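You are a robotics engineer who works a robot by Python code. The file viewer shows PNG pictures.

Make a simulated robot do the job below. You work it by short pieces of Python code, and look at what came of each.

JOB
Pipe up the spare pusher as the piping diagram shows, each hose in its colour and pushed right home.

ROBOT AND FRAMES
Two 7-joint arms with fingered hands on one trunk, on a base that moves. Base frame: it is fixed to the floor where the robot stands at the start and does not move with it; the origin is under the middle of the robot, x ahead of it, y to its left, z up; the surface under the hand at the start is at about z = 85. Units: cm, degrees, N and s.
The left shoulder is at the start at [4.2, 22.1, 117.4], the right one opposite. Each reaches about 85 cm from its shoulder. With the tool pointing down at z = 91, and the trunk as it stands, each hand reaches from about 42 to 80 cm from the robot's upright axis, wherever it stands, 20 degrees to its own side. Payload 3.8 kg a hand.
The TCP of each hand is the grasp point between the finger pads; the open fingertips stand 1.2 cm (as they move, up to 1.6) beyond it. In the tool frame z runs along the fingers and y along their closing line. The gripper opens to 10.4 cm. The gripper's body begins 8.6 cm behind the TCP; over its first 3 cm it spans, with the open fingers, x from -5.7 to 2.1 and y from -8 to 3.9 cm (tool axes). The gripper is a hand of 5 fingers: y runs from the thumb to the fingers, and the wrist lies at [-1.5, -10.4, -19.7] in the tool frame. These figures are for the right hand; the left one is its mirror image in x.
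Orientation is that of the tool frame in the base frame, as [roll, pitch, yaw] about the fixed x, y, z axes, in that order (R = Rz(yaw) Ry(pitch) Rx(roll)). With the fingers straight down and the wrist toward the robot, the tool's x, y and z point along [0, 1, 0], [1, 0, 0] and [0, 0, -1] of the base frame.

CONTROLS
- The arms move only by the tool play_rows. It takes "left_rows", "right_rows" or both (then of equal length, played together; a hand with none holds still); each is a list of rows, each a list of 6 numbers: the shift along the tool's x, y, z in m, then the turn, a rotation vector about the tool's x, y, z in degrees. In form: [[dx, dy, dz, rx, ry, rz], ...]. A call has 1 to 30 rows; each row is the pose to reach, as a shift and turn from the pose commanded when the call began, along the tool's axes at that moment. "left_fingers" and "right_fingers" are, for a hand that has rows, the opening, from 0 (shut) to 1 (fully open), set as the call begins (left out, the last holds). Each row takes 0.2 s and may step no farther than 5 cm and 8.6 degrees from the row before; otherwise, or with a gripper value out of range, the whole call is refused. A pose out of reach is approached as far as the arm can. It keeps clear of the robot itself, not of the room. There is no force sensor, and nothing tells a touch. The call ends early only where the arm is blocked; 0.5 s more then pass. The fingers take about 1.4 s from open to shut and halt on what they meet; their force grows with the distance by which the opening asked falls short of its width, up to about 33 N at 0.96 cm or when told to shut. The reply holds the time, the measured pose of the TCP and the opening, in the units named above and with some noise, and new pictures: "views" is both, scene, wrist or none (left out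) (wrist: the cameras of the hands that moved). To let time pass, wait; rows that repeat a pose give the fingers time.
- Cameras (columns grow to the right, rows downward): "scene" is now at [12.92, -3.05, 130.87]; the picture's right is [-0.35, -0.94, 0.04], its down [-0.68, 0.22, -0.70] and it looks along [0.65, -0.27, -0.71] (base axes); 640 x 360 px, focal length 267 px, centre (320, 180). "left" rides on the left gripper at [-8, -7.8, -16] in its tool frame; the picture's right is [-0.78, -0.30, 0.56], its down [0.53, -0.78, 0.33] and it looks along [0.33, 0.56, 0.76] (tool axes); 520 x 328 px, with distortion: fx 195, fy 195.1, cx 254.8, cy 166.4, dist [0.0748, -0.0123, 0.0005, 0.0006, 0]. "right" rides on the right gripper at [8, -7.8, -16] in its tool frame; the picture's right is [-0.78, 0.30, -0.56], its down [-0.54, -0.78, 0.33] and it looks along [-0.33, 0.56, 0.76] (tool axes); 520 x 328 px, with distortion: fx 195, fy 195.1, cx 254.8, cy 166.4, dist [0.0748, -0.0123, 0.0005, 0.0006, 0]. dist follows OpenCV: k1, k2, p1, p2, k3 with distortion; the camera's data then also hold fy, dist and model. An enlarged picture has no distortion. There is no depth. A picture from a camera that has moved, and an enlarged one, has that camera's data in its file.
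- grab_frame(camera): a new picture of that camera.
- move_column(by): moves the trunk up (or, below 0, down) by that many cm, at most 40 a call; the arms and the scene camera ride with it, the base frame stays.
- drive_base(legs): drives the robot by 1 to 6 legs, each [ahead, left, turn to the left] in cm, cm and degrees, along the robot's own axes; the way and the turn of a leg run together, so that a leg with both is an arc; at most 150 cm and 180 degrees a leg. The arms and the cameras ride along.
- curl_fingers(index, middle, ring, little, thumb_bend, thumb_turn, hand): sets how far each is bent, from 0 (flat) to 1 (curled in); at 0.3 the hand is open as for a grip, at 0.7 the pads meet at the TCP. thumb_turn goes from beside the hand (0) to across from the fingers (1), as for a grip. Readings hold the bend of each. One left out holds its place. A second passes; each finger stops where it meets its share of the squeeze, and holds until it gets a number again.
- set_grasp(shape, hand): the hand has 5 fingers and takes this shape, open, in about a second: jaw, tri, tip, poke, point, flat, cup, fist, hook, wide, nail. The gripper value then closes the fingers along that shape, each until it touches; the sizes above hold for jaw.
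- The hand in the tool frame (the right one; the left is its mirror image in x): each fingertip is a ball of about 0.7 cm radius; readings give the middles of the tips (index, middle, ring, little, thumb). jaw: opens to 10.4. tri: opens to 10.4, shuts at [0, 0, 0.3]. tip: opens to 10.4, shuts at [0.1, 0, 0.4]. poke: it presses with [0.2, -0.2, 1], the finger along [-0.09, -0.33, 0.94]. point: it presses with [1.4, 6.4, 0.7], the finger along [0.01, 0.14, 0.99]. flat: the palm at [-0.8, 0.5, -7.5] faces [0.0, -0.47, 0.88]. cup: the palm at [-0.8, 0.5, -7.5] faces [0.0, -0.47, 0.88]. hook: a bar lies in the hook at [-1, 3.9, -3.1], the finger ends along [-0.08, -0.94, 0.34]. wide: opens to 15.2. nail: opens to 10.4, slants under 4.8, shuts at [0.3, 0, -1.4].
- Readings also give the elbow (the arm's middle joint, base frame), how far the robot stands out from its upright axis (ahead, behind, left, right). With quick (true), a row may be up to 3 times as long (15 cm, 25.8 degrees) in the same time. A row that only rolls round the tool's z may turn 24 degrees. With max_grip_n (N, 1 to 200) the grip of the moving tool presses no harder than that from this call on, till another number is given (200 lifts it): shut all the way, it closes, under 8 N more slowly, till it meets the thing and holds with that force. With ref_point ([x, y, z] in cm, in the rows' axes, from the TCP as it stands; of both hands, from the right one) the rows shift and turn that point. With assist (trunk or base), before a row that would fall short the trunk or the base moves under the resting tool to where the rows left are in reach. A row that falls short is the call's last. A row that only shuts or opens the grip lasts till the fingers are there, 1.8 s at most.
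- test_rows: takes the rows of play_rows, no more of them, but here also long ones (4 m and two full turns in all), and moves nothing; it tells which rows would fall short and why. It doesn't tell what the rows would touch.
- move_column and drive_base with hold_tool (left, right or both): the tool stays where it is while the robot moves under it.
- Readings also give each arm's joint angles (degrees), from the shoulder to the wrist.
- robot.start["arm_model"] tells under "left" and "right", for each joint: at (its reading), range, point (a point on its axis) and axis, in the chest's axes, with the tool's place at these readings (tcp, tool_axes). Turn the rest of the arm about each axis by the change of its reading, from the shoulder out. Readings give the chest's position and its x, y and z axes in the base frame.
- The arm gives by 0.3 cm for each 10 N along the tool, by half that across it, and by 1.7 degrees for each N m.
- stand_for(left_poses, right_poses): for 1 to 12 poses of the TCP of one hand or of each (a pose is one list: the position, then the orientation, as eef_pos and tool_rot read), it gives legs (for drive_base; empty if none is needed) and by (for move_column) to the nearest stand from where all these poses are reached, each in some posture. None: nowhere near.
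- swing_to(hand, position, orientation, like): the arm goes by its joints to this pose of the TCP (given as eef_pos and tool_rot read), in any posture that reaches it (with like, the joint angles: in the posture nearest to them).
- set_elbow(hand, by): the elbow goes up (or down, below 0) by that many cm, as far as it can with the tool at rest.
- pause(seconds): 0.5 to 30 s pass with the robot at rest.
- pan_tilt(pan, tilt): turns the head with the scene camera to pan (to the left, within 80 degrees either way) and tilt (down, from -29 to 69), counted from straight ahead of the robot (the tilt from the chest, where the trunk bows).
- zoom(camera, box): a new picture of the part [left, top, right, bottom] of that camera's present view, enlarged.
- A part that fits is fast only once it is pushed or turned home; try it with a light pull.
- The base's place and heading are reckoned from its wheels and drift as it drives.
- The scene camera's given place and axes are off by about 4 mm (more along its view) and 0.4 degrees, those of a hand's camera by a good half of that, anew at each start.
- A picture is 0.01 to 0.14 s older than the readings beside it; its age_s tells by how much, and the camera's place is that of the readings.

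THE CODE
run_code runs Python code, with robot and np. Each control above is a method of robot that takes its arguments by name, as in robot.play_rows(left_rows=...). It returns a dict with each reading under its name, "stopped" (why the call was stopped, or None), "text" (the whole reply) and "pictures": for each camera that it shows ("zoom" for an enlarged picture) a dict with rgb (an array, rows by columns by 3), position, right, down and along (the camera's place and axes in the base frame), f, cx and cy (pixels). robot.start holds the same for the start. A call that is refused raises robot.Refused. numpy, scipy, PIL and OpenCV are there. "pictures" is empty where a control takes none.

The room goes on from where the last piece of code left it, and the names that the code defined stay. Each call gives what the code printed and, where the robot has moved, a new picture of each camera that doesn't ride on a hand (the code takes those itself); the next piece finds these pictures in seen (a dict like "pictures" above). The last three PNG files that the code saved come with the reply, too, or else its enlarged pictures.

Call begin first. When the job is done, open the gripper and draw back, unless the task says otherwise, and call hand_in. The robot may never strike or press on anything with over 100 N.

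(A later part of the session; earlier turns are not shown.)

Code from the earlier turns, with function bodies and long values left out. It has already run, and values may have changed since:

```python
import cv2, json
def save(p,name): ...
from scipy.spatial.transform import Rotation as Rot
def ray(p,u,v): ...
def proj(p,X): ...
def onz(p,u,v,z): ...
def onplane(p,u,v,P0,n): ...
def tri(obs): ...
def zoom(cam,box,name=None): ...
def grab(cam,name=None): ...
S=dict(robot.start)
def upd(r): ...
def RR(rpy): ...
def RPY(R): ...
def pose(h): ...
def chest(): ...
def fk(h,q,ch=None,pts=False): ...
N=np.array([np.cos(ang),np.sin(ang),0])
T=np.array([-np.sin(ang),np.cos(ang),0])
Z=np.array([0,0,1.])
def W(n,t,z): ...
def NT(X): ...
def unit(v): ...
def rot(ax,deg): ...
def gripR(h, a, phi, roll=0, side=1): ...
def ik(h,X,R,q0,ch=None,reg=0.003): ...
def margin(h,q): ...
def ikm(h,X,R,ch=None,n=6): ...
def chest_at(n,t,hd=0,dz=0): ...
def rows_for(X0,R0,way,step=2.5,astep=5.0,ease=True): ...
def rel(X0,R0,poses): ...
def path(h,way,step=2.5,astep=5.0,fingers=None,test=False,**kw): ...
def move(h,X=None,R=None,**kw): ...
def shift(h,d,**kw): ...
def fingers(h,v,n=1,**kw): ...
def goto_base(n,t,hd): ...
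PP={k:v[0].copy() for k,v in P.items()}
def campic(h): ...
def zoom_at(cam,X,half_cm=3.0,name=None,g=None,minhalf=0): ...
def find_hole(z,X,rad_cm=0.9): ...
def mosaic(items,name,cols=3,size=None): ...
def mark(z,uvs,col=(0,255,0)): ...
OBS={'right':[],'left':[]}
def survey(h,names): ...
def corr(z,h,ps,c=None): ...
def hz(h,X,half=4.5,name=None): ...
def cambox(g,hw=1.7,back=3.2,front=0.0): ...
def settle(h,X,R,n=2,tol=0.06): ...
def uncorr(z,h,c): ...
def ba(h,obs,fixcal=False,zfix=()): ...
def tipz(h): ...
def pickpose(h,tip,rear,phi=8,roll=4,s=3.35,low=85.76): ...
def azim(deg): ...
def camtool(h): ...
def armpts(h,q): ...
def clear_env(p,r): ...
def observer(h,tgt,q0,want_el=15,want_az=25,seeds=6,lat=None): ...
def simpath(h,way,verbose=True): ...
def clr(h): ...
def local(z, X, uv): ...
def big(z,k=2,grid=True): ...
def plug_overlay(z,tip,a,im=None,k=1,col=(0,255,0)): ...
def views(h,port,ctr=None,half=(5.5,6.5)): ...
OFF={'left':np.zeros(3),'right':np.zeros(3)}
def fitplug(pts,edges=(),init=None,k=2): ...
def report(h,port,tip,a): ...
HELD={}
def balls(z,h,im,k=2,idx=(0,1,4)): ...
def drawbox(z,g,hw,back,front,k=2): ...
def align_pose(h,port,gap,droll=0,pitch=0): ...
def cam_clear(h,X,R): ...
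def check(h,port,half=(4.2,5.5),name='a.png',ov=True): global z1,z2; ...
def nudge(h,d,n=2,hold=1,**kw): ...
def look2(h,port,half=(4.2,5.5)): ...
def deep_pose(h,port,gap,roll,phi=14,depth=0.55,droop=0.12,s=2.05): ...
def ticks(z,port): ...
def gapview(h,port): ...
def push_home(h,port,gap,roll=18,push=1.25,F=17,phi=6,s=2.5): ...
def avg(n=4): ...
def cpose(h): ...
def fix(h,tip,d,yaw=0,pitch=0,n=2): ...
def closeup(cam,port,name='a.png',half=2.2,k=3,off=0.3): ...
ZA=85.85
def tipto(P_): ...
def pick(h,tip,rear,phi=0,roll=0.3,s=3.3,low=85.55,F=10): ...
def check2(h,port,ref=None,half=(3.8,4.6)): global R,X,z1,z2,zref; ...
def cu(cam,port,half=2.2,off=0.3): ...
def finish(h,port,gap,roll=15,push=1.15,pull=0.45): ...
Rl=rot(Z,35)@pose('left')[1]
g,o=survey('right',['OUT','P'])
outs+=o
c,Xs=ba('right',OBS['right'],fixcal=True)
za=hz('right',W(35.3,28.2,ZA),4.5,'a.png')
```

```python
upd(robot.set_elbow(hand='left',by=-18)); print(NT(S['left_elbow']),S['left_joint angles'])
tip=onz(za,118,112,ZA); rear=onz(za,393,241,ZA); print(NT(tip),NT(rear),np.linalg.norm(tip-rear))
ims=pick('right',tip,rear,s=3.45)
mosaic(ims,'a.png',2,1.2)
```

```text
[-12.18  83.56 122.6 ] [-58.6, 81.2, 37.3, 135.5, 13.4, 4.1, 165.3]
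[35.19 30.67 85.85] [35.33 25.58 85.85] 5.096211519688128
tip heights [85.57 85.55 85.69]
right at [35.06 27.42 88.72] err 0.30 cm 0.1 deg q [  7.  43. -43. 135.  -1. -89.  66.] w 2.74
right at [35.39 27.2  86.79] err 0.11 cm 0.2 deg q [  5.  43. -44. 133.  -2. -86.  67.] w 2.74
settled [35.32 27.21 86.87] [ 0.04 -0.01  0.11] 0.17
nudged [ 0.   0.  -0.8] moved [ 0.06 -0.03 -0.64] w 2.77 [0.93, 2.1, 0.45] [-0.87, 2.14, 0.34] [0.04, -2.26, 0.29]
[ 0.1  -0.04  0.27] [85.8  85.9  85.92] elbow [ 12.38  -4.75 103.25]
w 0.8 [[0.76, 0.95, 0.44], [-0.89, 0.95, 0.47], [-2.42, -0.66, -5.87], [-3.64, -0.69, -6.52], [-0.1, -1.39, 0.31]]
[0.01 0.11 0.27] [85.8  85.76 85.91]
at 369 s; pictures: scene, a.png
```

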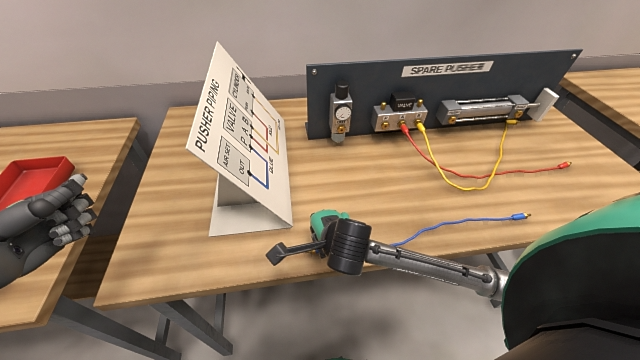

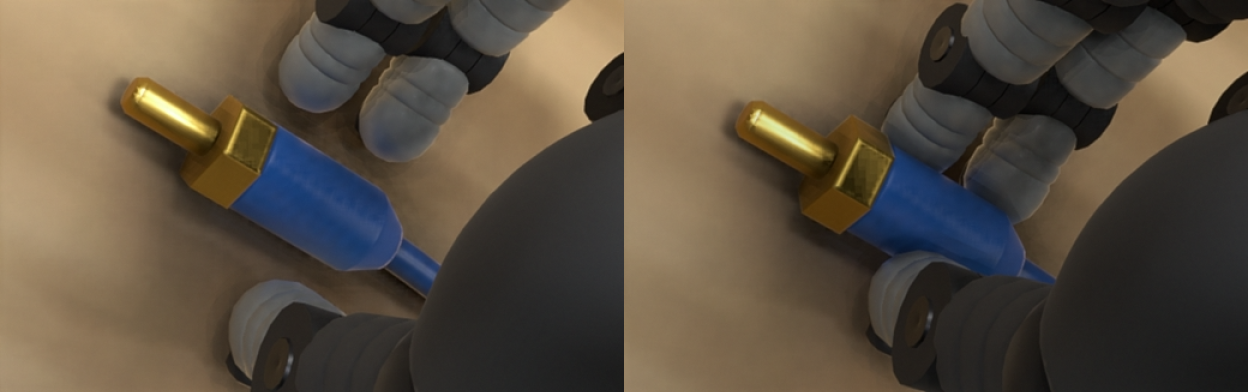

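```python
Ri=gripR('right',N,2,17)
X,R=pose('right')
path('right',[(X+3*Z+1.5*N,R),(W(46,22,92),gripR('right',azim(60),2,5)),(W(55,18,93.5),gripR('right',azim(28),2,11)),(W(61,16.1,92.8),Ri)],step=2.2,astep=6)
print(NT(S['right_elbow']))
qo,Xo,Ro=observer('left',PP['OUT'],np.array([30,-8,-55,72,45,-40,152.]),want_el=22,want_az=46,seeds=3)
def slerp(Ra,Rb,s): return Rot.from_rotvec(Rot.from_matrix(Rb@Ra.T).as_rotvec()*s).as_matrix()@Ra
Rl=pose('left')[1]
way=[(W(34.5,42,109),Rl),(W(38,26,104),slerp(Rl,Ro,0.4)),(Xo+W(-4,2,4),Ro),(Xo,Ro)]
simpath('left',way); print(path('left',way,test=True)[:300])
```

```text
right at [60.88 15.9  92.85] err 0.24 cm 0.3 deg q [  47.   15.  -15.   66.    1. -111.  104.] w 0.77
[ 28.2   10.62 107.4 ]
0.19 [ 29.  -2. -57.  80.  54. -38. 141.] tcp [44.89 14.41 95.28] dist 29 u 0.95 v -0.48 el 24 az 53 clear 3.9 6.0 z [ 0.39 -0.9   0.21] y [ 0.12 -0.18 -0.98]
0.21 [ 32.   0. -61.  81.  52. -37. 150.] tcp [45.   14.81 95.13] dist 29 u 0.95 v -0.42 el 24 az 52 clear 3.8 5.9 z [ 0.41 -0.89  0.17] y [ 0.09 -0.15 -0.99]
1.42 [ -5. -11. -24. 117.  67. -61. 160.] tcp [ 39.55  27.73 111.11] dist 43 u 0.95 v -0.55 el 19 az 49 clear 3.9 5.9 z [ 0.72 -0.5   0.48] y [-0.22 -0.82 -0.52]
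[ 34.32  52.02 111.11] [-18.  77.  -6. 139.  13.  -6. 160.] e 0.1 env 3.5(0) other 31.0
[ 34.41  47.01 110.05] [ -1.  66. -26. 141.  13. -16. 151.] e 0.0 env 3.3(0) other 26.2
[ 34.5  42.  109. ] [  4.  54. -36. 141.   8. -25. 145.] e 0.0 env 3.2(0) other 21.2
[ 35.67  36.67 107.33] [ 11.  42. -45. 136.  11. -34. 144.] e 0.0 env 3.3(0) other 16.1
[ 36.83  31.33 105.67] [ 14.  31. -51. 130.  13. -40. 144.] e 0.0 env 5.2(0) other 11.3
[ 38.  26. 104.] [ 17.  21. -54. 122.  14. -44. 146.] e 0.0 env 7.1(1) other 6.9
[ 38.72  23.6  102.82] [ 19.  16. -55. 117.  21. -45. 148.] e 0.0 env 6.3(3) other 5.2
[ 39.44  21.2  101.64] [ 20.  12. -55. 111.  29. -45. 150.] e 0.0 env 5.0(3) other 3.9
[ 40.17  18.8  100.46] [ 22.   8. -55. 105.  37. -46. 151.] e 0.0 env 4.2(3) other 3.0
[40.89 16.41 99.28] [ 23.   3. -54.  97.  45. -45. 150.] e 0.0 env 4.1(3) other 2.7
[44.89 14.41 95.28] [ 27.  -3. -55.  80.  53. -39. 140.] e 0.0 env 3.9(3) other 6.0
every row is in reach
left fingertips at the last pose, as now bent (base frame): [[46.6, 7.4, 94.4], [45.0, 7.1, 94.5], [43.4, 7.6, 94.6], [42.2, 7.8, 94.5], [48.5, 3.5, 93.0]]
at 374 s; pictures: scene
```

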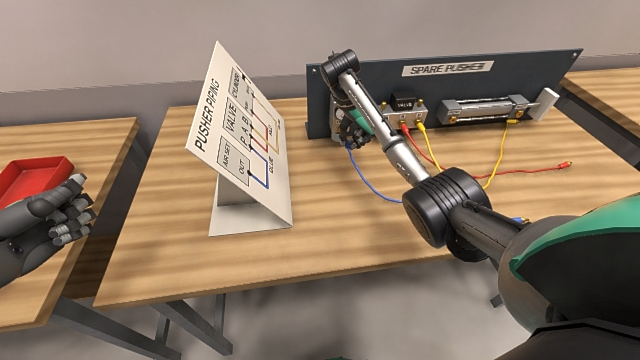

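```python
upd(robot.set_elbow(hand='right',by=4)); print(NT(S['right_elbow']),S['right_joint angles'])
qo,Xo,Ro=observer('left',PP['OUT'],np.array([30,-8,-55,72,45,-40,152.]),want_el=22,want_az=44,seeds=1)
way=[(W(34.3,42,109),Rl),(W(38,26,102),slerp(Rl,Ro,0.4)),(Xo+W(-4,2,2),Ro),(Xo,Ro)]
simpath('left',way)
```

```text
[ 29.51   5.61 110.98] [53.9, 28.2, -38.4, 65.9, 27.1, -108.0, 117.4]
0.29 [ 29.  -2. -56.  80.  52. -39. 143.] tcp [45.03 14.65 95.19] dist 29 u 0.95 v -0.45 el 24 az 52 clear 3.9 5.9 z [ 0.4  -0.9   0.19] y [ 0.1  -0.16 -0.98]
[ 34.25  52.01 111.11] [-19.  77.  -5. 139.  12.  -6. 160.] e 0.1 env 3.5(0) other 31.8
[ 34.27  47.   110.06] [ -2.  66. -25. 141.  12. -16. 151.] e 0.0 env 3.5(0) other 28.1
[ 34.3  42.  109. ] [  3.  54. -35. 141.   8. -25. 145.] e 0.0 env 3.4(0) other 24.4
[ 35.53  36.67 106.67] [ 10.  42. -45. 136.  10. -33. 143.] e 0.0 env 3.3(0) other 19.6
[ 36.77  31.33 104.33] [ 13.  31. -51. 129.  12. -38. 144.] e 0.0 env 4.7(0) other 15.4
[ 38.  26. 102.] [ 15.  21. -55. 120.  13. -41. 146.] e 0.0 env 6.5(1) other 12.0
[ 38.76  23.66 100.8 ] [ 17.  17. -55. 115.  21. -43. 148.] e 0.0 env 5.8(3) other 10.8
[39.52 21.32 99.6 ] [ 19.  13. -55. 109.  29. -44. 149.] e 0.0 env 4.3(3) other 9.7
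[40.27 18.99 98.4 ] [ 21.   8. -55. 102.  37. -44. 150.] e 0.0 env 3.3(3) other 8.9
[41.03 16.65 97.19] [ 23.   4. -55.  95.  46. -44. 149.] e 0.0 env 3.1(3) other 8.4
[45.03 14.65 95.19] [ 28.  -3. -55.  80.  52. -40. 142.] e 0.0 env 3.9(3) other 5.9
at 375 s; pictures: scene
```

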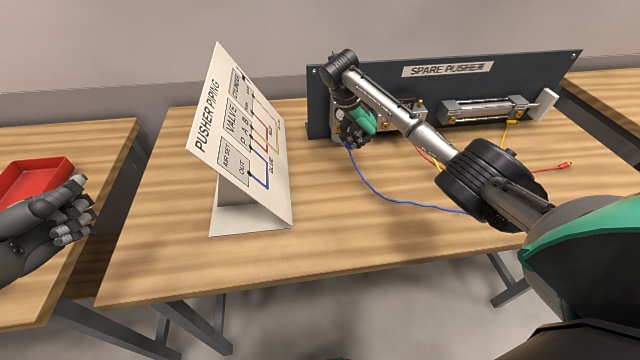

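```python
path('left',way[:2],step=3,astep=6); print(clr('left'))
if np.linalg.norm(pose('left')[0]-way[1][0])<1:
    path('left',[way[2],(Xo+2*N,Ro)],step=2.5,astep=6); print(clr('left'))
X,R=cpose('right')
z1,z2=views('right','OUT',X+R@np.array([2,-0.3,.3]),(4.5,5.5))
mosaic([big(z1)],'a.png',1); mosaic([big(z2)],'b.png',1); mosaic([grab('right'),grab('left')],'c.png',2)
```

```text
left at [ 37.73  25.85 101.69] err 0.44 cm 0.3 deg q [ 10.  17. -51. 120.  15. -42. 139.] w 9.62
[ 7.5  6.8  9.9  8.1 13.2 23.9 20.7 18.9 25.3 35.9]
left at [47.1  14.75 95.22] err 0.12 cm 0.3 deg q [ 32.  -3. -56.  75.  57. -38. 140.] w 9.62
[ 4.1  5.1  5.9  3.8  2.6 15.4 12.   6.3 16.7 32.6]
observer offset [-0.1   0.   -0.27]
at 380 s; pictures: scene, a.png, b.png, c.png
```

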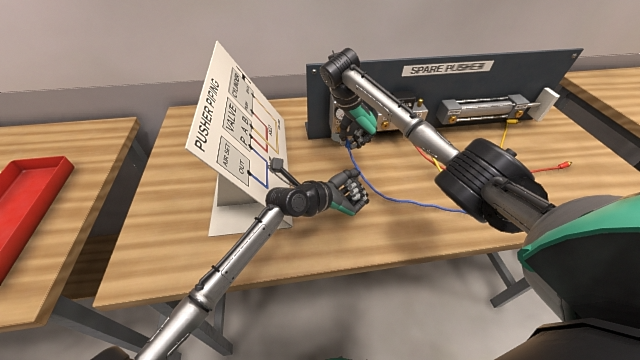

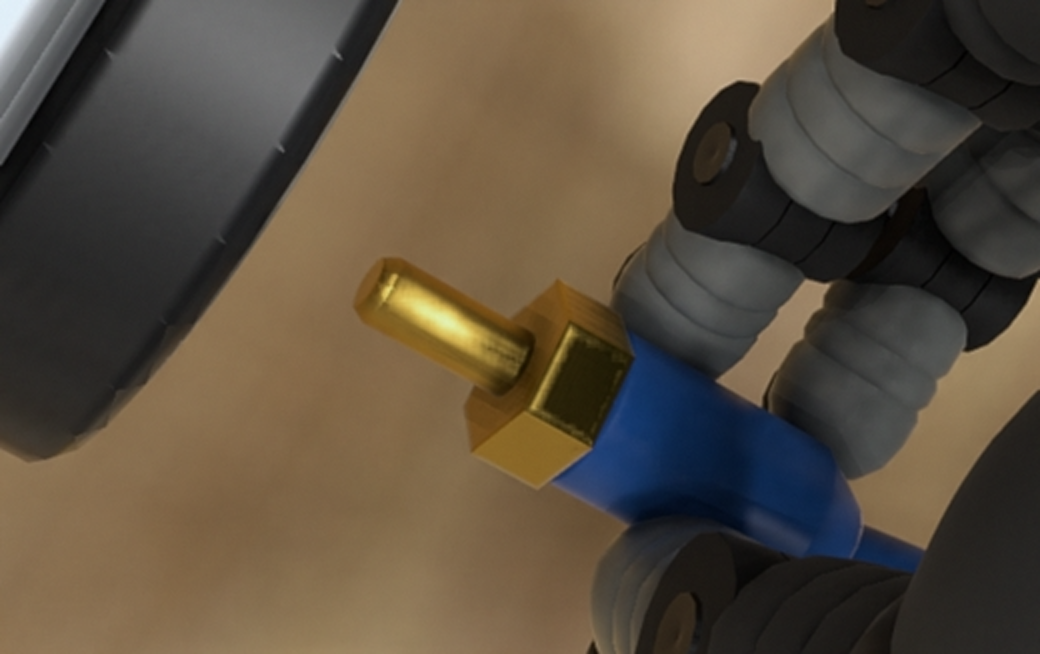

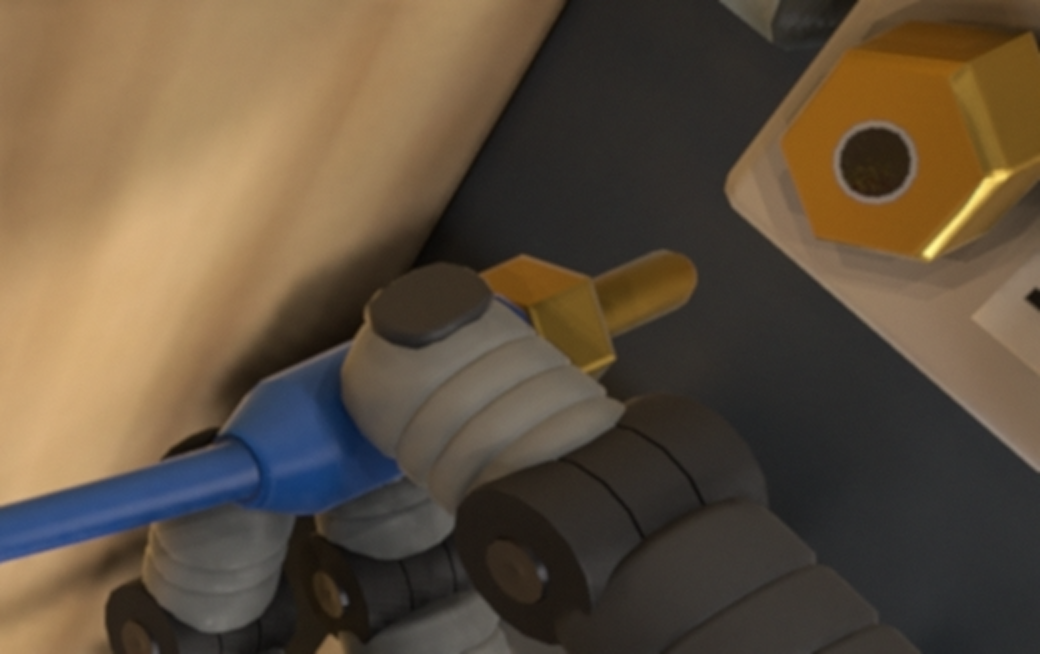

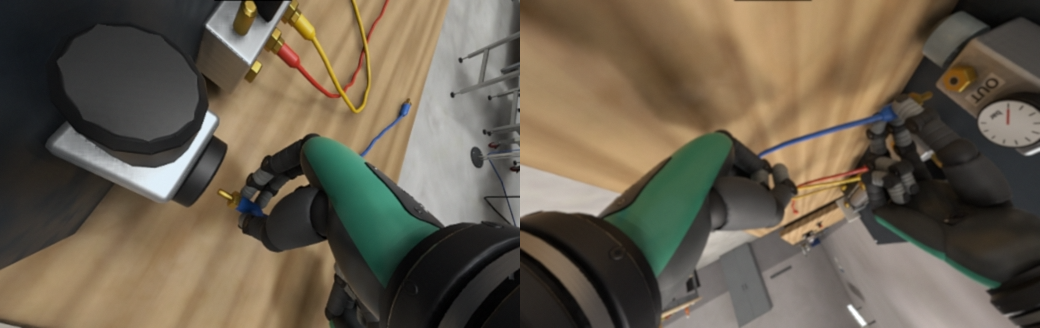

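```python
print('gauge top edge',NT(onz(z1,280/2,195/2,98.6)),NT(onz(z1,280/2,195/2,99.2)))
z2c,e=local(z2,PP['OUT'],(876/2,162/2)); print('side',NT(e)); OFF['left']=OFF['left']+e
tip,a=fitplug([(z1,(372,289),0),(z1,(503,360),1.45),(z2c,(676,277),0),(z2c,(238,472),5.1)],[(z1,(740,394),.74),(z1,(810,435),.74),(z1,(590,503),.74),(z2c,(310,360),.74),(z2c,(370,487),.74)],init=(X+R@np.array([3.3,0,.6]),N))
S['right_eef_pos']=X; S['right_tool_rot']=RPY(R)
report('right','OUT',tip,a)
mosaic([plug_overlay(z1,tip,a,k=2),plug_overlay(z2c,tip,a,k=2)],'a.png',2,0.7)
def refpic(h,ref,name='c.png'):
    global zref
    zref=hz(h,PP[ref]+Z,2.5); im=np.clip((big(zref)/255.)**0.8*265,0,255).astype(np.uint8)
    for d in(-.575,0,.575):
        p=proj(zref,PP[ref]+Z+d*T)*2; cv2.drawMarker(im,(int(p[0]),int(p[1])),(255,0,0),cv2.MARKER_CROSS,8,1)
    mosaic([im],name,1); print('ref px',proj(zref,PP[ref]+Z)*2)
refpic('right','P')
```

```text
gauge top edge [66.68 17.01 98.6 ] [66.78 17.09 99.2 ]
side [-0. -0. -0.]
res max 0.089
tip-port (n,t,z) [-2.43 -0.06  0.12] yaw 0.7 pitch 2.1 | in tool [ 3.43 -0.41  0.46] [ 1.   -0.02  0.01]
ref px [549.21 331.72]
at 380 s; pictures: a.png, c.png
```

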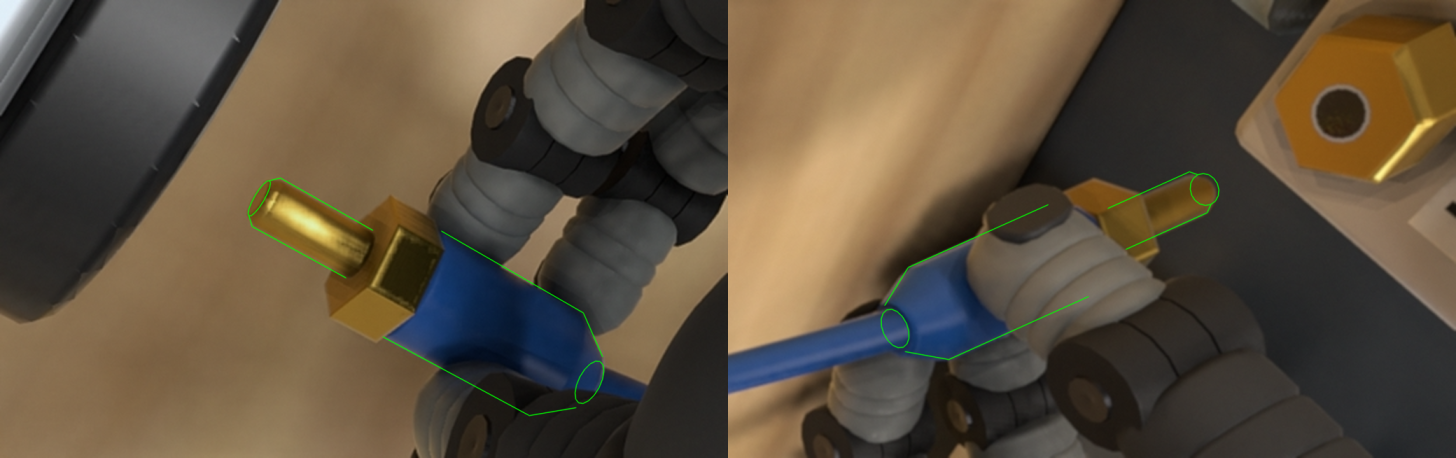

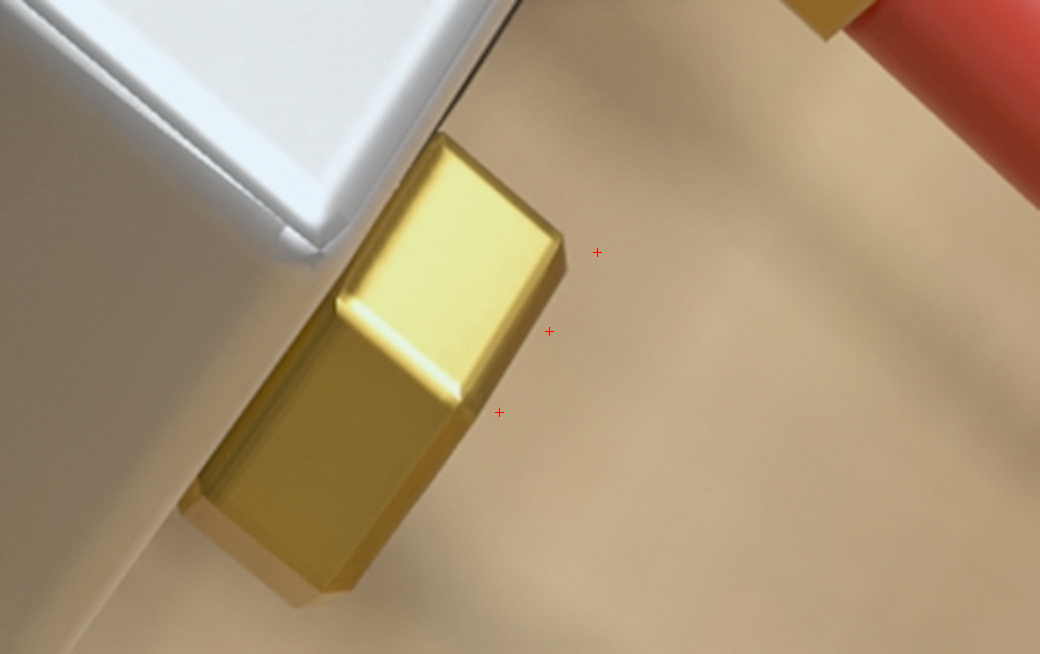

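```python
_,e=local(zref,PP['P']+Z,(517/2,326/2)); z1c=dict(z1); z1c['position']=z1['position']+e; print('own',NT(e))
tip,a=fitplug([(z1c,(372,289),0),(z1c,(503,360),1.45),(z2c,(676,277),0),(z2c,(238,472),5.1)],[(z1c,(740,394),.74),(z1c,(810,435),.74),(z1c,(590,503),.74),(z2c,(310,360),.74),(z2c,(370,487),.74)],init=(X+R@np.array([3.3,0,.6]),N))
report('right','OUT',tip,a)
d=NT(PP['OUT']-tip)
nudge('right',W(d[0]-0.55,d[1]+0.05,d[2]),6,hold=0)
check2('right','OUT','P',half=(3.8,4.2))
```

```text
own [-0.15 -0.05  0.06]
res max 0.088
tip-port (n,t,z) [-2.51 -0.09  0.16] yaw 0.9 pitch 2.7 | in tool [ 3.35 -0.4   0.41] [ 1.   -0.03  0.  ]
nudged [ 1.96  0.14 -0.16] moved [ 1.73 -0.09 -0.24] w 0.87 [0.9, 0.83, 0.39] [-0.89, 0.97, 0.29] [-0.11, -1.54, 0.24]
ref px [543.28 333.84]
tip-port (n,t,z) [-0.59 -0.15  0.04] yaw 0.9 pitch 2.6 | in tool [ 3.35 -0.4   0.41] [ 1.   -0.03  0.  ]
at 382 s; pictures: scene, a.png, b.png, c.png
```

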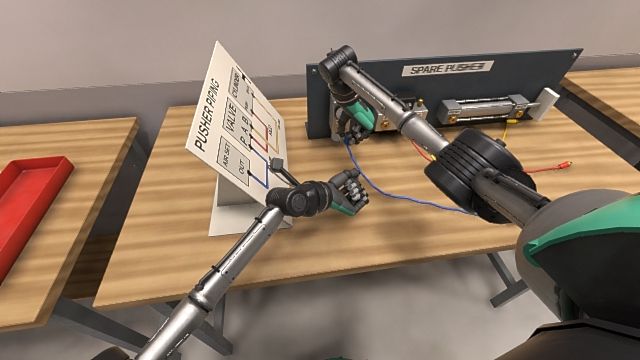

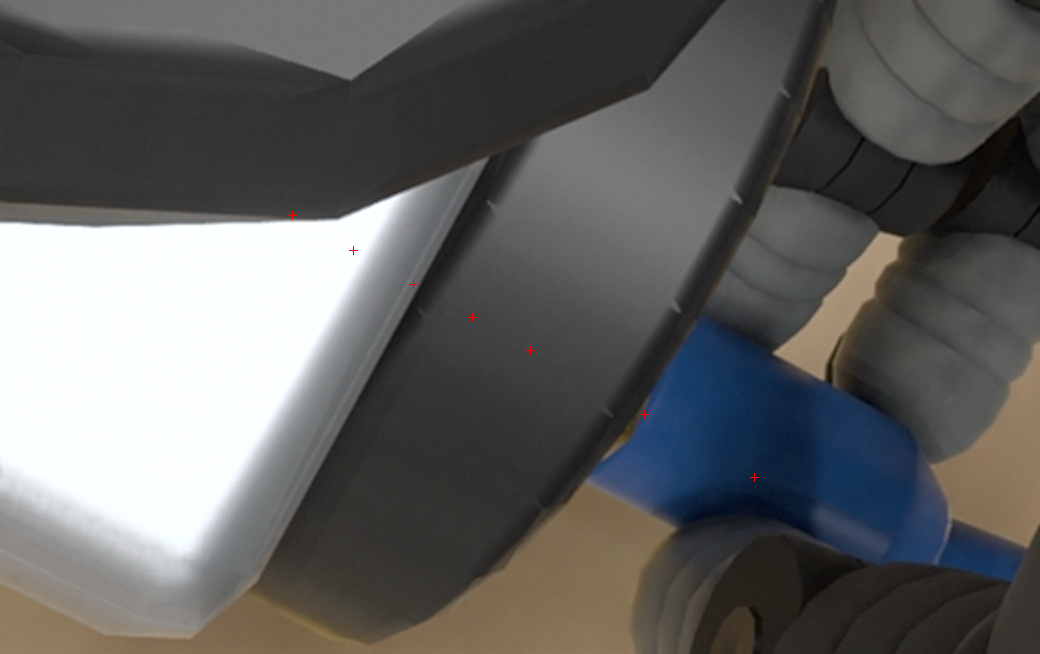

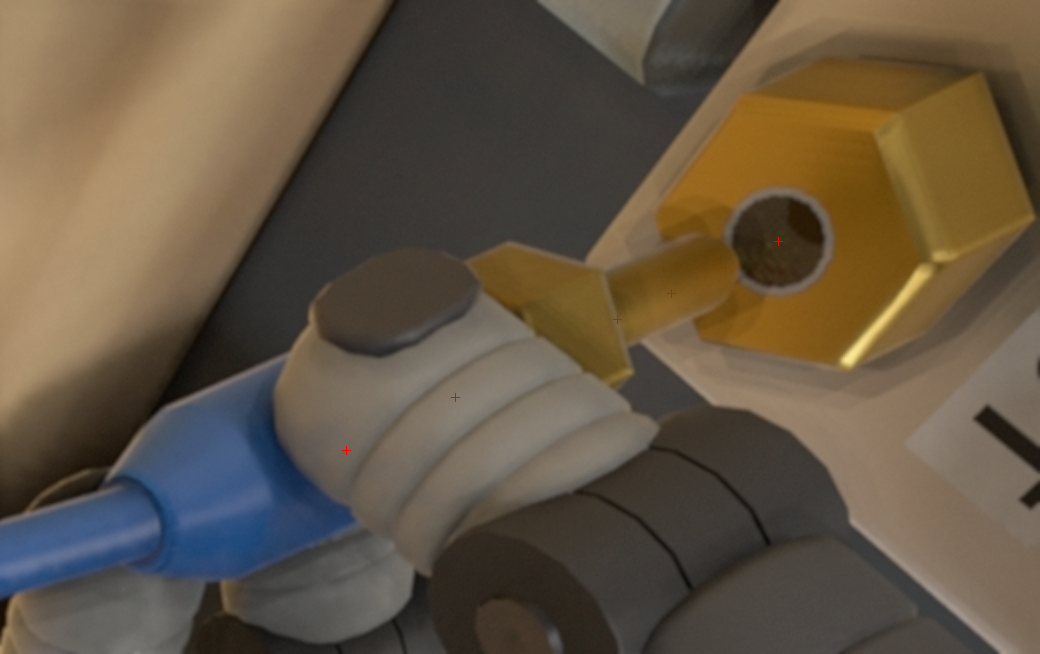

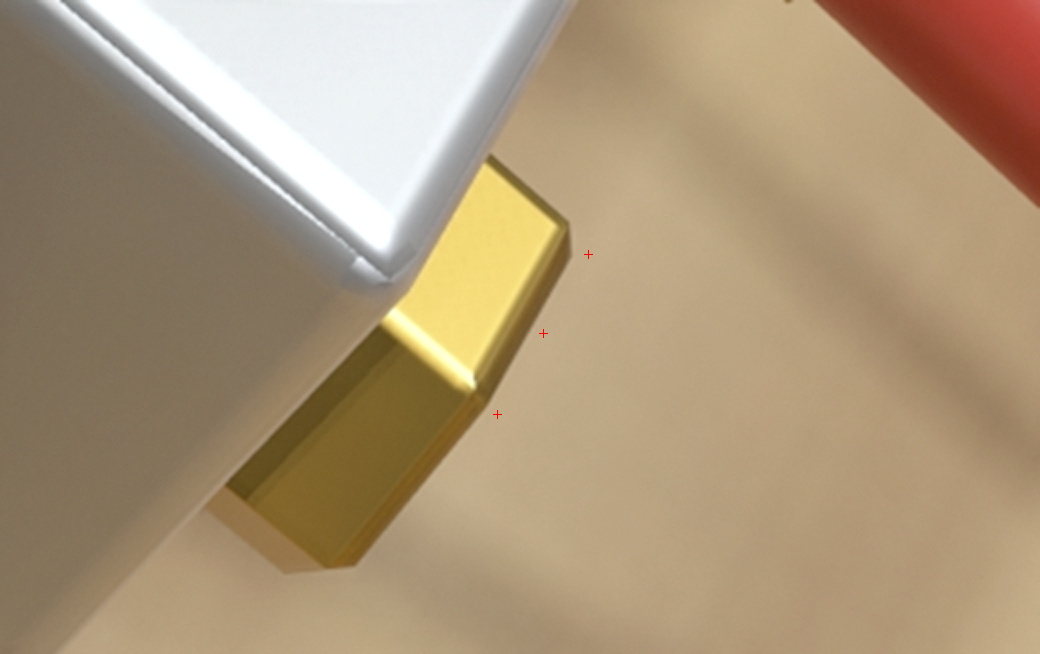

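```python
_,e=local(zref,PP['P']+Z,(525/2,314/2)); z1c=dict(z1); z1c['position']=z1['position']+e; print('own',NT(e))
z2c,e=local(z2,PP['OUT'],(778/2,241/2))
tip,a=fitplug([(z2c,(710,267),0),(z2c,(137,523),5.1)],[(z1c,(790,360),.74),(z1c,(720,322),.74),(z1c,(880,411),.74),(z1c,(620,498),.74),(z1c,(660,519),.74),(z2c,(230,381),.74),(z2c,(300,551),.74)],init=(X+R@HELD['right'][0],R@HELD['right'][1]))
report('right','OUT',tip,a)
d=NT(PP['OUT']-tip); ims=[]
if abs(d[1])<0.3 and abs(d[2])<0.3:
    nudge('right',W(0.25,d[1]+0.03,d[2]),2,hold=0); ims.append(cu('left','OUT',2.0))
    nudge('right',W(0.25,0.02,0),2,hold=0); ims.append(cu('left','OUT',2.0))
    mosaic(ims,'a.png',2,1.3)
```

```text
own [-0.13  0.03  0.  ]
res max 0.007
tip-port (n,t,z) [-0.5  -0.07 -0.09] yaw 1.2 pitch 2.3 | in tool [ 3.44 -0.43  0.55] [ 1.   -0.03  0.01]
nudged [0.25 0.1  0.09] moved [0.03 0.09 0.01] w 0.87 [0.9, 0.83, 0.39] [-0.89, 0.97, 0.29] [-0.11, -1.54, 0.24]
nudged [0.25 0.02 0.  ] moved [ 0.36  0.26 -0.02] w 0.87 [0.9, 0.83, 0.39] [-0.89, 0.97, 0.29] [-0.11, -1.54, 0.24]
at 383 s; pictures: scene, a.png
```

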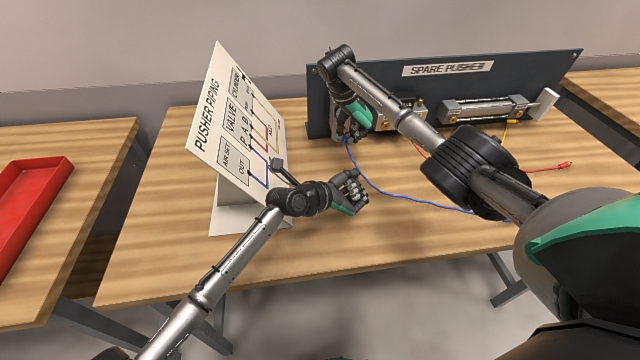

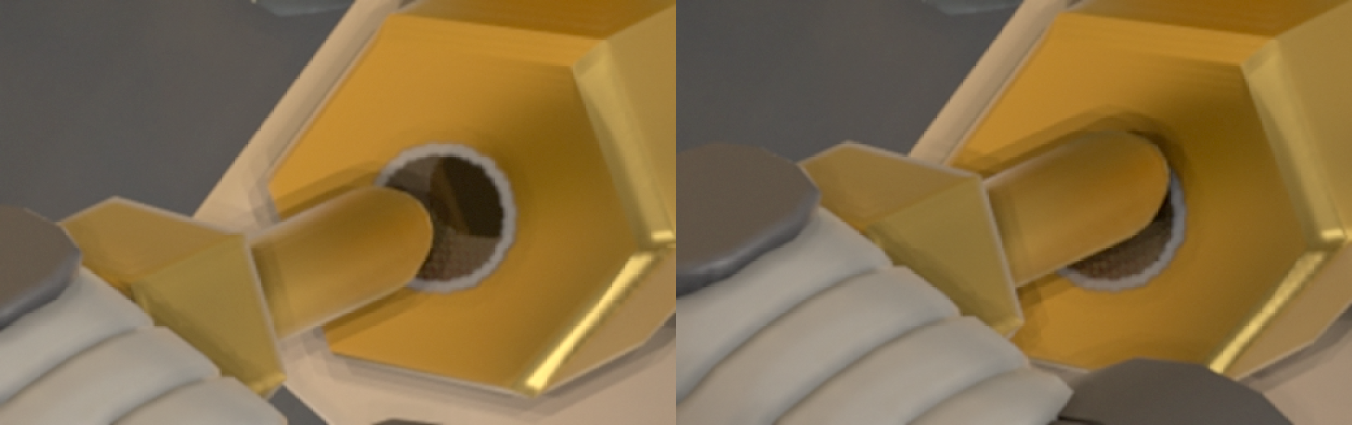

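```python
ims=[]
nudge('right',W(-0.05,-0.2,0.08),2,hold=1); ims.append(cu('left','OUT',2.0)); print(NT(cpose('right')[0]))
mosaic(ims,'a.png',1,1.3)
```

```text
nudged [-0.05 -0.2   0.08] moved [-0.01 -0.24 -0.11] w 0.87 [0.9, 0.83, 0.39] [-0.89, 0.97, 0.29] [-0.11, -1.54, 0.24]
[63.68 15.97 92.52]
at 384 s; pictures: scene, a.png
```

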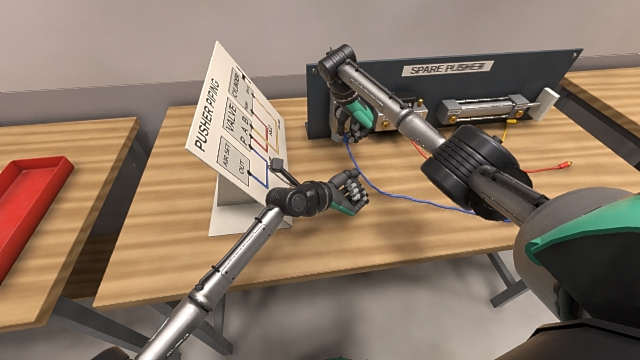

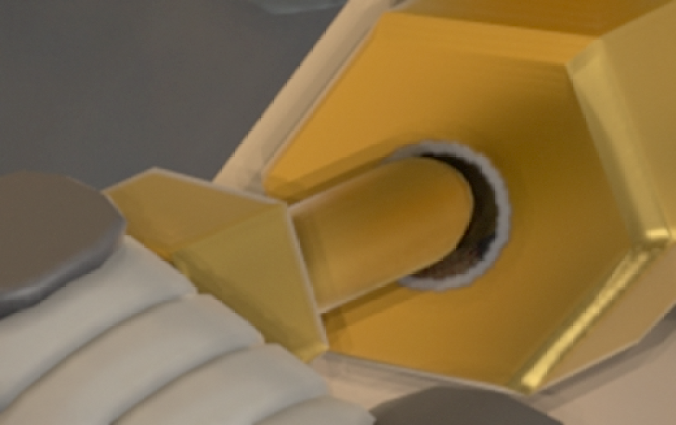

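```python
ims=[]; X0=cpose('right')[0]
nudge('right',W(0.25,-0.04,0.08),2,hold=0); ims.append(cu('left','OUT',2.0)); print(NT(cpose('right')[0]-X0))
nudge('right',W(0.15,0,0),2,hold=0); ims.append(cu('left','OUT',2.0)); print(NT(cpose('right')[0]-X0))
mosaic(ims,'a.png',2,1.3)
```

```text
nudged [ 0.25 -0.04  0.08] moved [ 0.08 -0.04  0.14] w 0.82 [0.9, 0.83, 0.39] [-0.92, 0.98, 0.4] [-0.11, -1.54, 0.24]
[ 0.   -0.06  0.11]
nudged [ 0.15 -0.    0.  ] moved [ 0.05 -0.11  0.06] w 0.82 [0.81, 0.91, 0.39] [-0.92, 0.98, 0.4] [-0.11, -1.54, 0.24]
[ 0.24 -0.11  0.21]
at 385 s; pictures: scene, a.png
```

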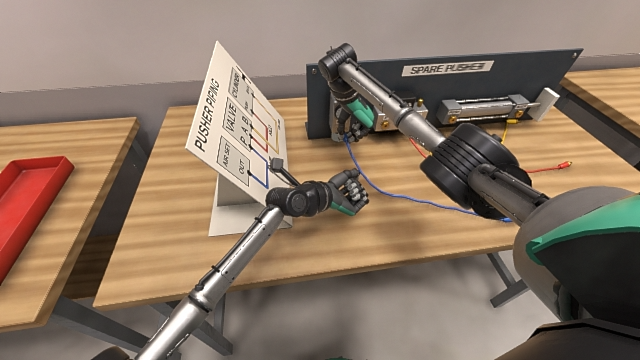

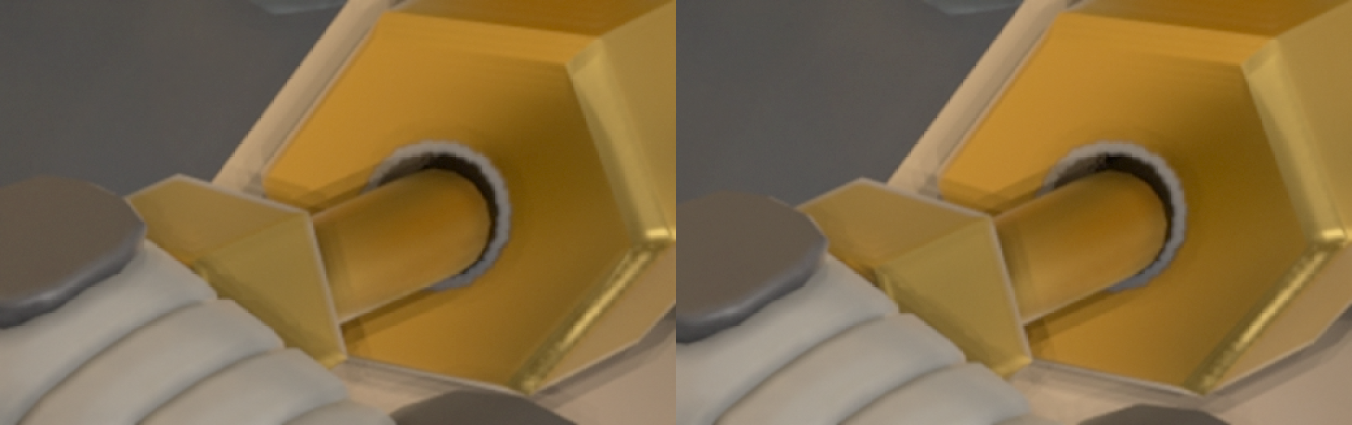

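```python
ims=[]; X0=cpose('right')[0]
nudge('right',W(0.2,0.09,-0.03),2,hold=0); ims.append(cu('left','OUT',2.0)); d=NT(cpose('right')[0]-X0); print(d)
mosaic(ims,'a.png',1,1.3)
```

```text
nudged [ 0.2   0.09 -0.03] moved [0.21 0.03 0.01] w 0.82 [0.81, 0.91, 0.39] [-0.92, 0.98, 0.4] [-0.11, -1.54, 0.24]
[ 0.14  0.02 -0.02]
at 386 s; pictures: scene, a.png
```

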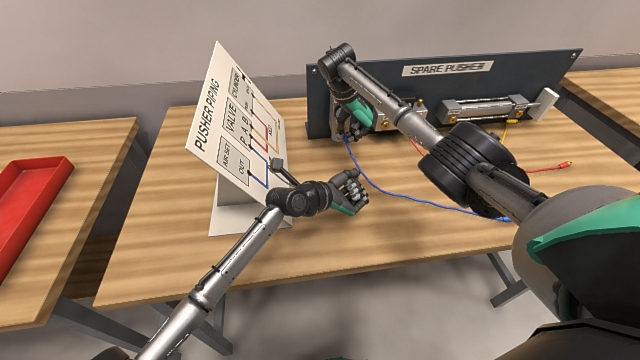

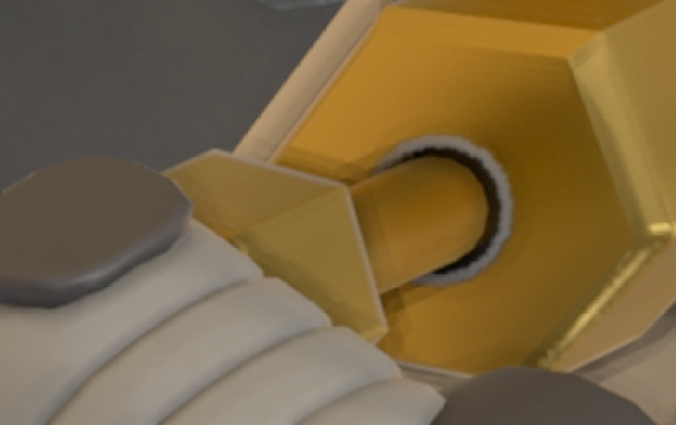

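```python
ims=[]; X0=cpose('right')[0]
nudge('right',0.45*N,3,hold=0); print(NT(cpose('right')[0]-X0),S['chest position'])
nudge('right',0.5*N,3,hold=0,max_grip_n=17,right_fingers=0.0); print(NT(cpose('right')[0]-X0),NT(cpose('right')[0]),S['chest position'])
ims.append(cu('left','OUT',3.5,1.5)); ims.append(hz('left',PP['OUT']+4*Z-1*N,8))
s=grab('scene'); ims.append(zoom_at('scene',PP['OUT']+4*Z-1*N,10,g=s))
mosaic(ims,'a.png',2,1.1)
```

```text
nudged [ 0.45 -0.    0.  ] moved [ 0.27  0.15 -0.26] w 0.82 [0.81, 0.91, 0.39] [-0.92, 0.98, 0.4] [-0.27, -1.51, 0.29]
[ 0.23  0.2  -0.04] [5.41, 32.85, 125.85]
nudged [0.5 0.  0. ] moved [0.29 0.04 0.15] w 0.73 [0.78, 0.91, 0.33] [-0.9, 1.0, 0.31] [-0.27, -1.51, 0.29]
[ 0.52  0.13 -0.01] [64.58 16.   92.69] [5.24, 32.87, 125.84]
at 388 s; pictures: scene, a.png
```

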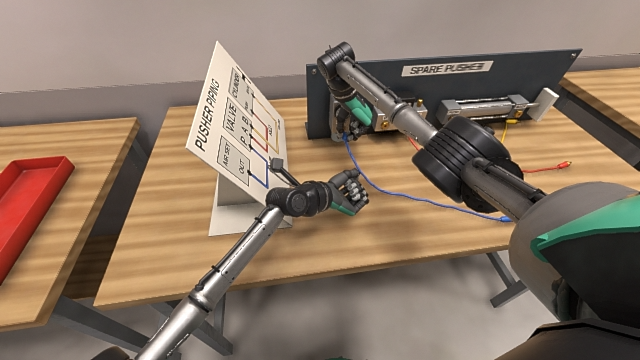

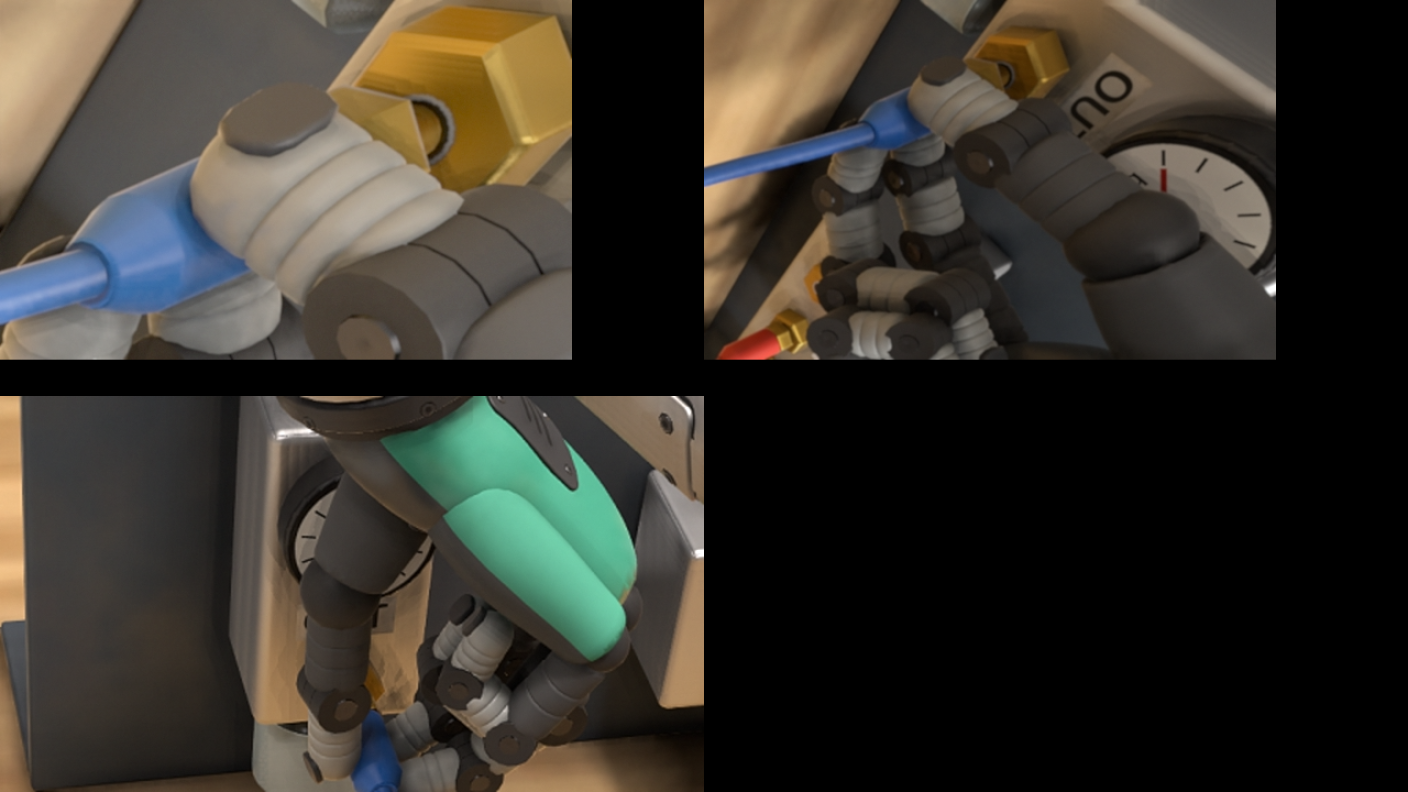

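```python
ims=[]; X0=cpose('right')[0]
for d in (0.3,0.25):
    nudge('right',d*N,2,hold=0); print(NT(cpose('right')[0]-X0),S['chest position']); ims.append(cu('left','OUT',3.5,1.5))
    if S['right_gripper_width']<0.55: break
mosaic(ims,'a.png',2,1.3)
```

```text
nudged [ 0.3 -0.   0. ] moved [ 0.26 -0.11 -0.12] w 0.71 [0.78, 0.91, 0.33] [-0.9, 1.0, 0.31] [-0.33, -1.43, 0.32]
[0.17 0.03 0.08] [5.21, 32.89, 125.84]
nudged [0.25 0.   0.  ] moved [ 0.02 -0.05  0.28] w 0.71 [0.78, 0.91, 0.33] [-0.9, 1.0, 0.31] [-0.34, -1.47, 0.36]
[ 0.28 -0.06 -0.03] [5.19, 32.9, 125.84]
at 390 s; pictures: scene, a.png
```

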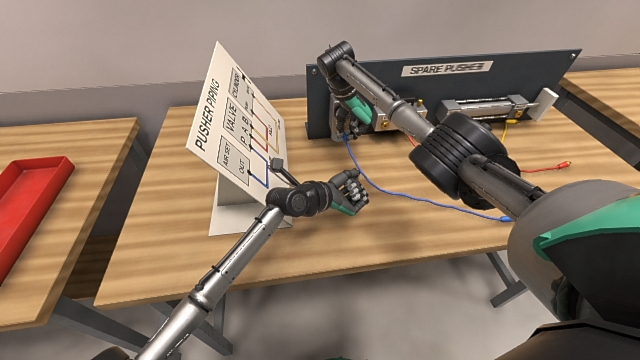

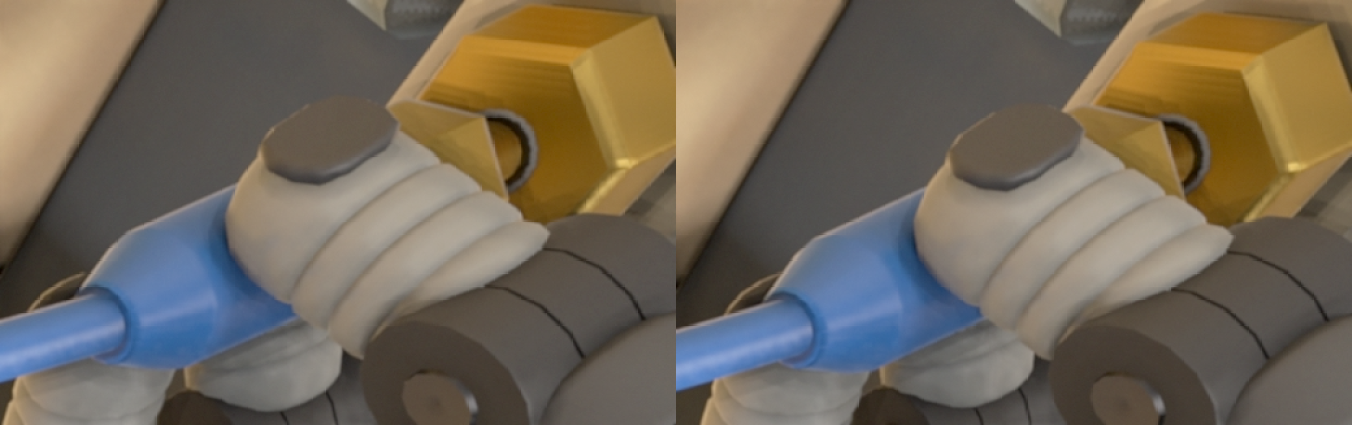

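```python
ims=[]
nudge('right',0.25*N,2,hold=0); d=NT(cpose('right')[0]-X0); print(d,S['chest position']); ims.append(cu('left','OUT',3.5,1.5))
nudge('right',-0.7*N,2,hold=0); print(NT(cpose('right')[0]-X0),S['chest position']); ims.append(cu('left','OUT',3.5,1.5))
mosaic(ims,'a.png',2,1.3)
```

```text
nudged [0.25 0.   0.  ] moved [ 0.46  0.09 -0.02] w 0.7 [0.73, 0.84, 0.33] [-0.88, 0.87, 0.27] [0.04, -1.37, 0.33]
[ 0.79 -0.03  0.12] [5.2, 32.9, 125.84]
nudged [-0.7  0.  -0. ] moved [ 0.01  0.08 -0.12] w 0.68 [0.73, 0.84, 0.33] [-0.88, 0.87, 0.27] [0.09, -1.37, 0.33]
[ 0.64  0.07 -0.09] [5.56, 32.74, 125.94]
at 391 s; pictures: scene, a.png
```

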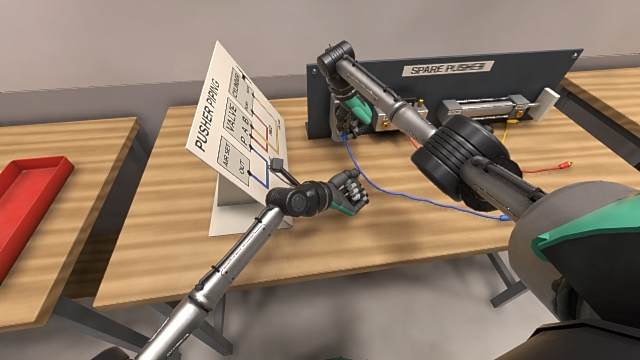

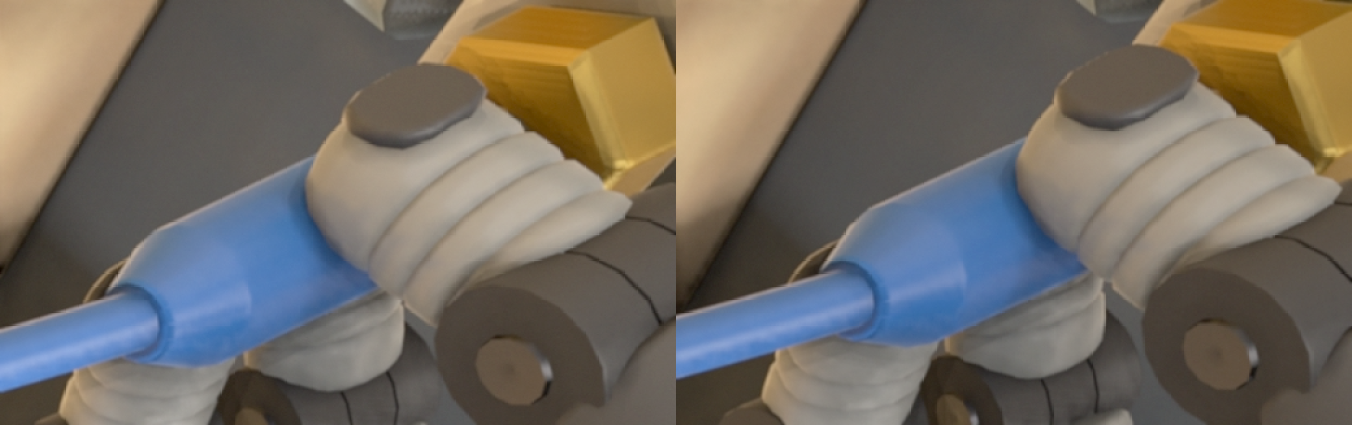

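```python
fingers('right',0.24,n=1)
move('right',PP['OUT']+W(-3.9,-0.1,1.3),gripR('right',N,20,12),step=0.6,astep=3)
g1=gapview('right','OUT'); mosaic([g1,cu('left','OUT',3.5,1.5)],'a.png',2,1.3)
_,_,pa=armpts('right',S['right_joint angles']); _,_,pb=armpts('left',S['left_joint angles']); print(min(np.linalg.norm(p-p2)-r-r2 for p,r in pa for p2,r2 in pb))
```

```text
w 2.46 [[0.96, 1.9, 0.33], [-0.92, 1.87, 0.41], [-2.54, -0.73, -5.63], [-3.6, -0.9, -6.23], [-0.02, -2.09, 0.38]]
right at [63.1  16.39 93.67] err 0.13 cm 0.4 deg q [  50.   31.  -42.   76.   18. -102.  132.] w 2.47
4.729666538564004
at 395 s; pictures: scene, a.png
```

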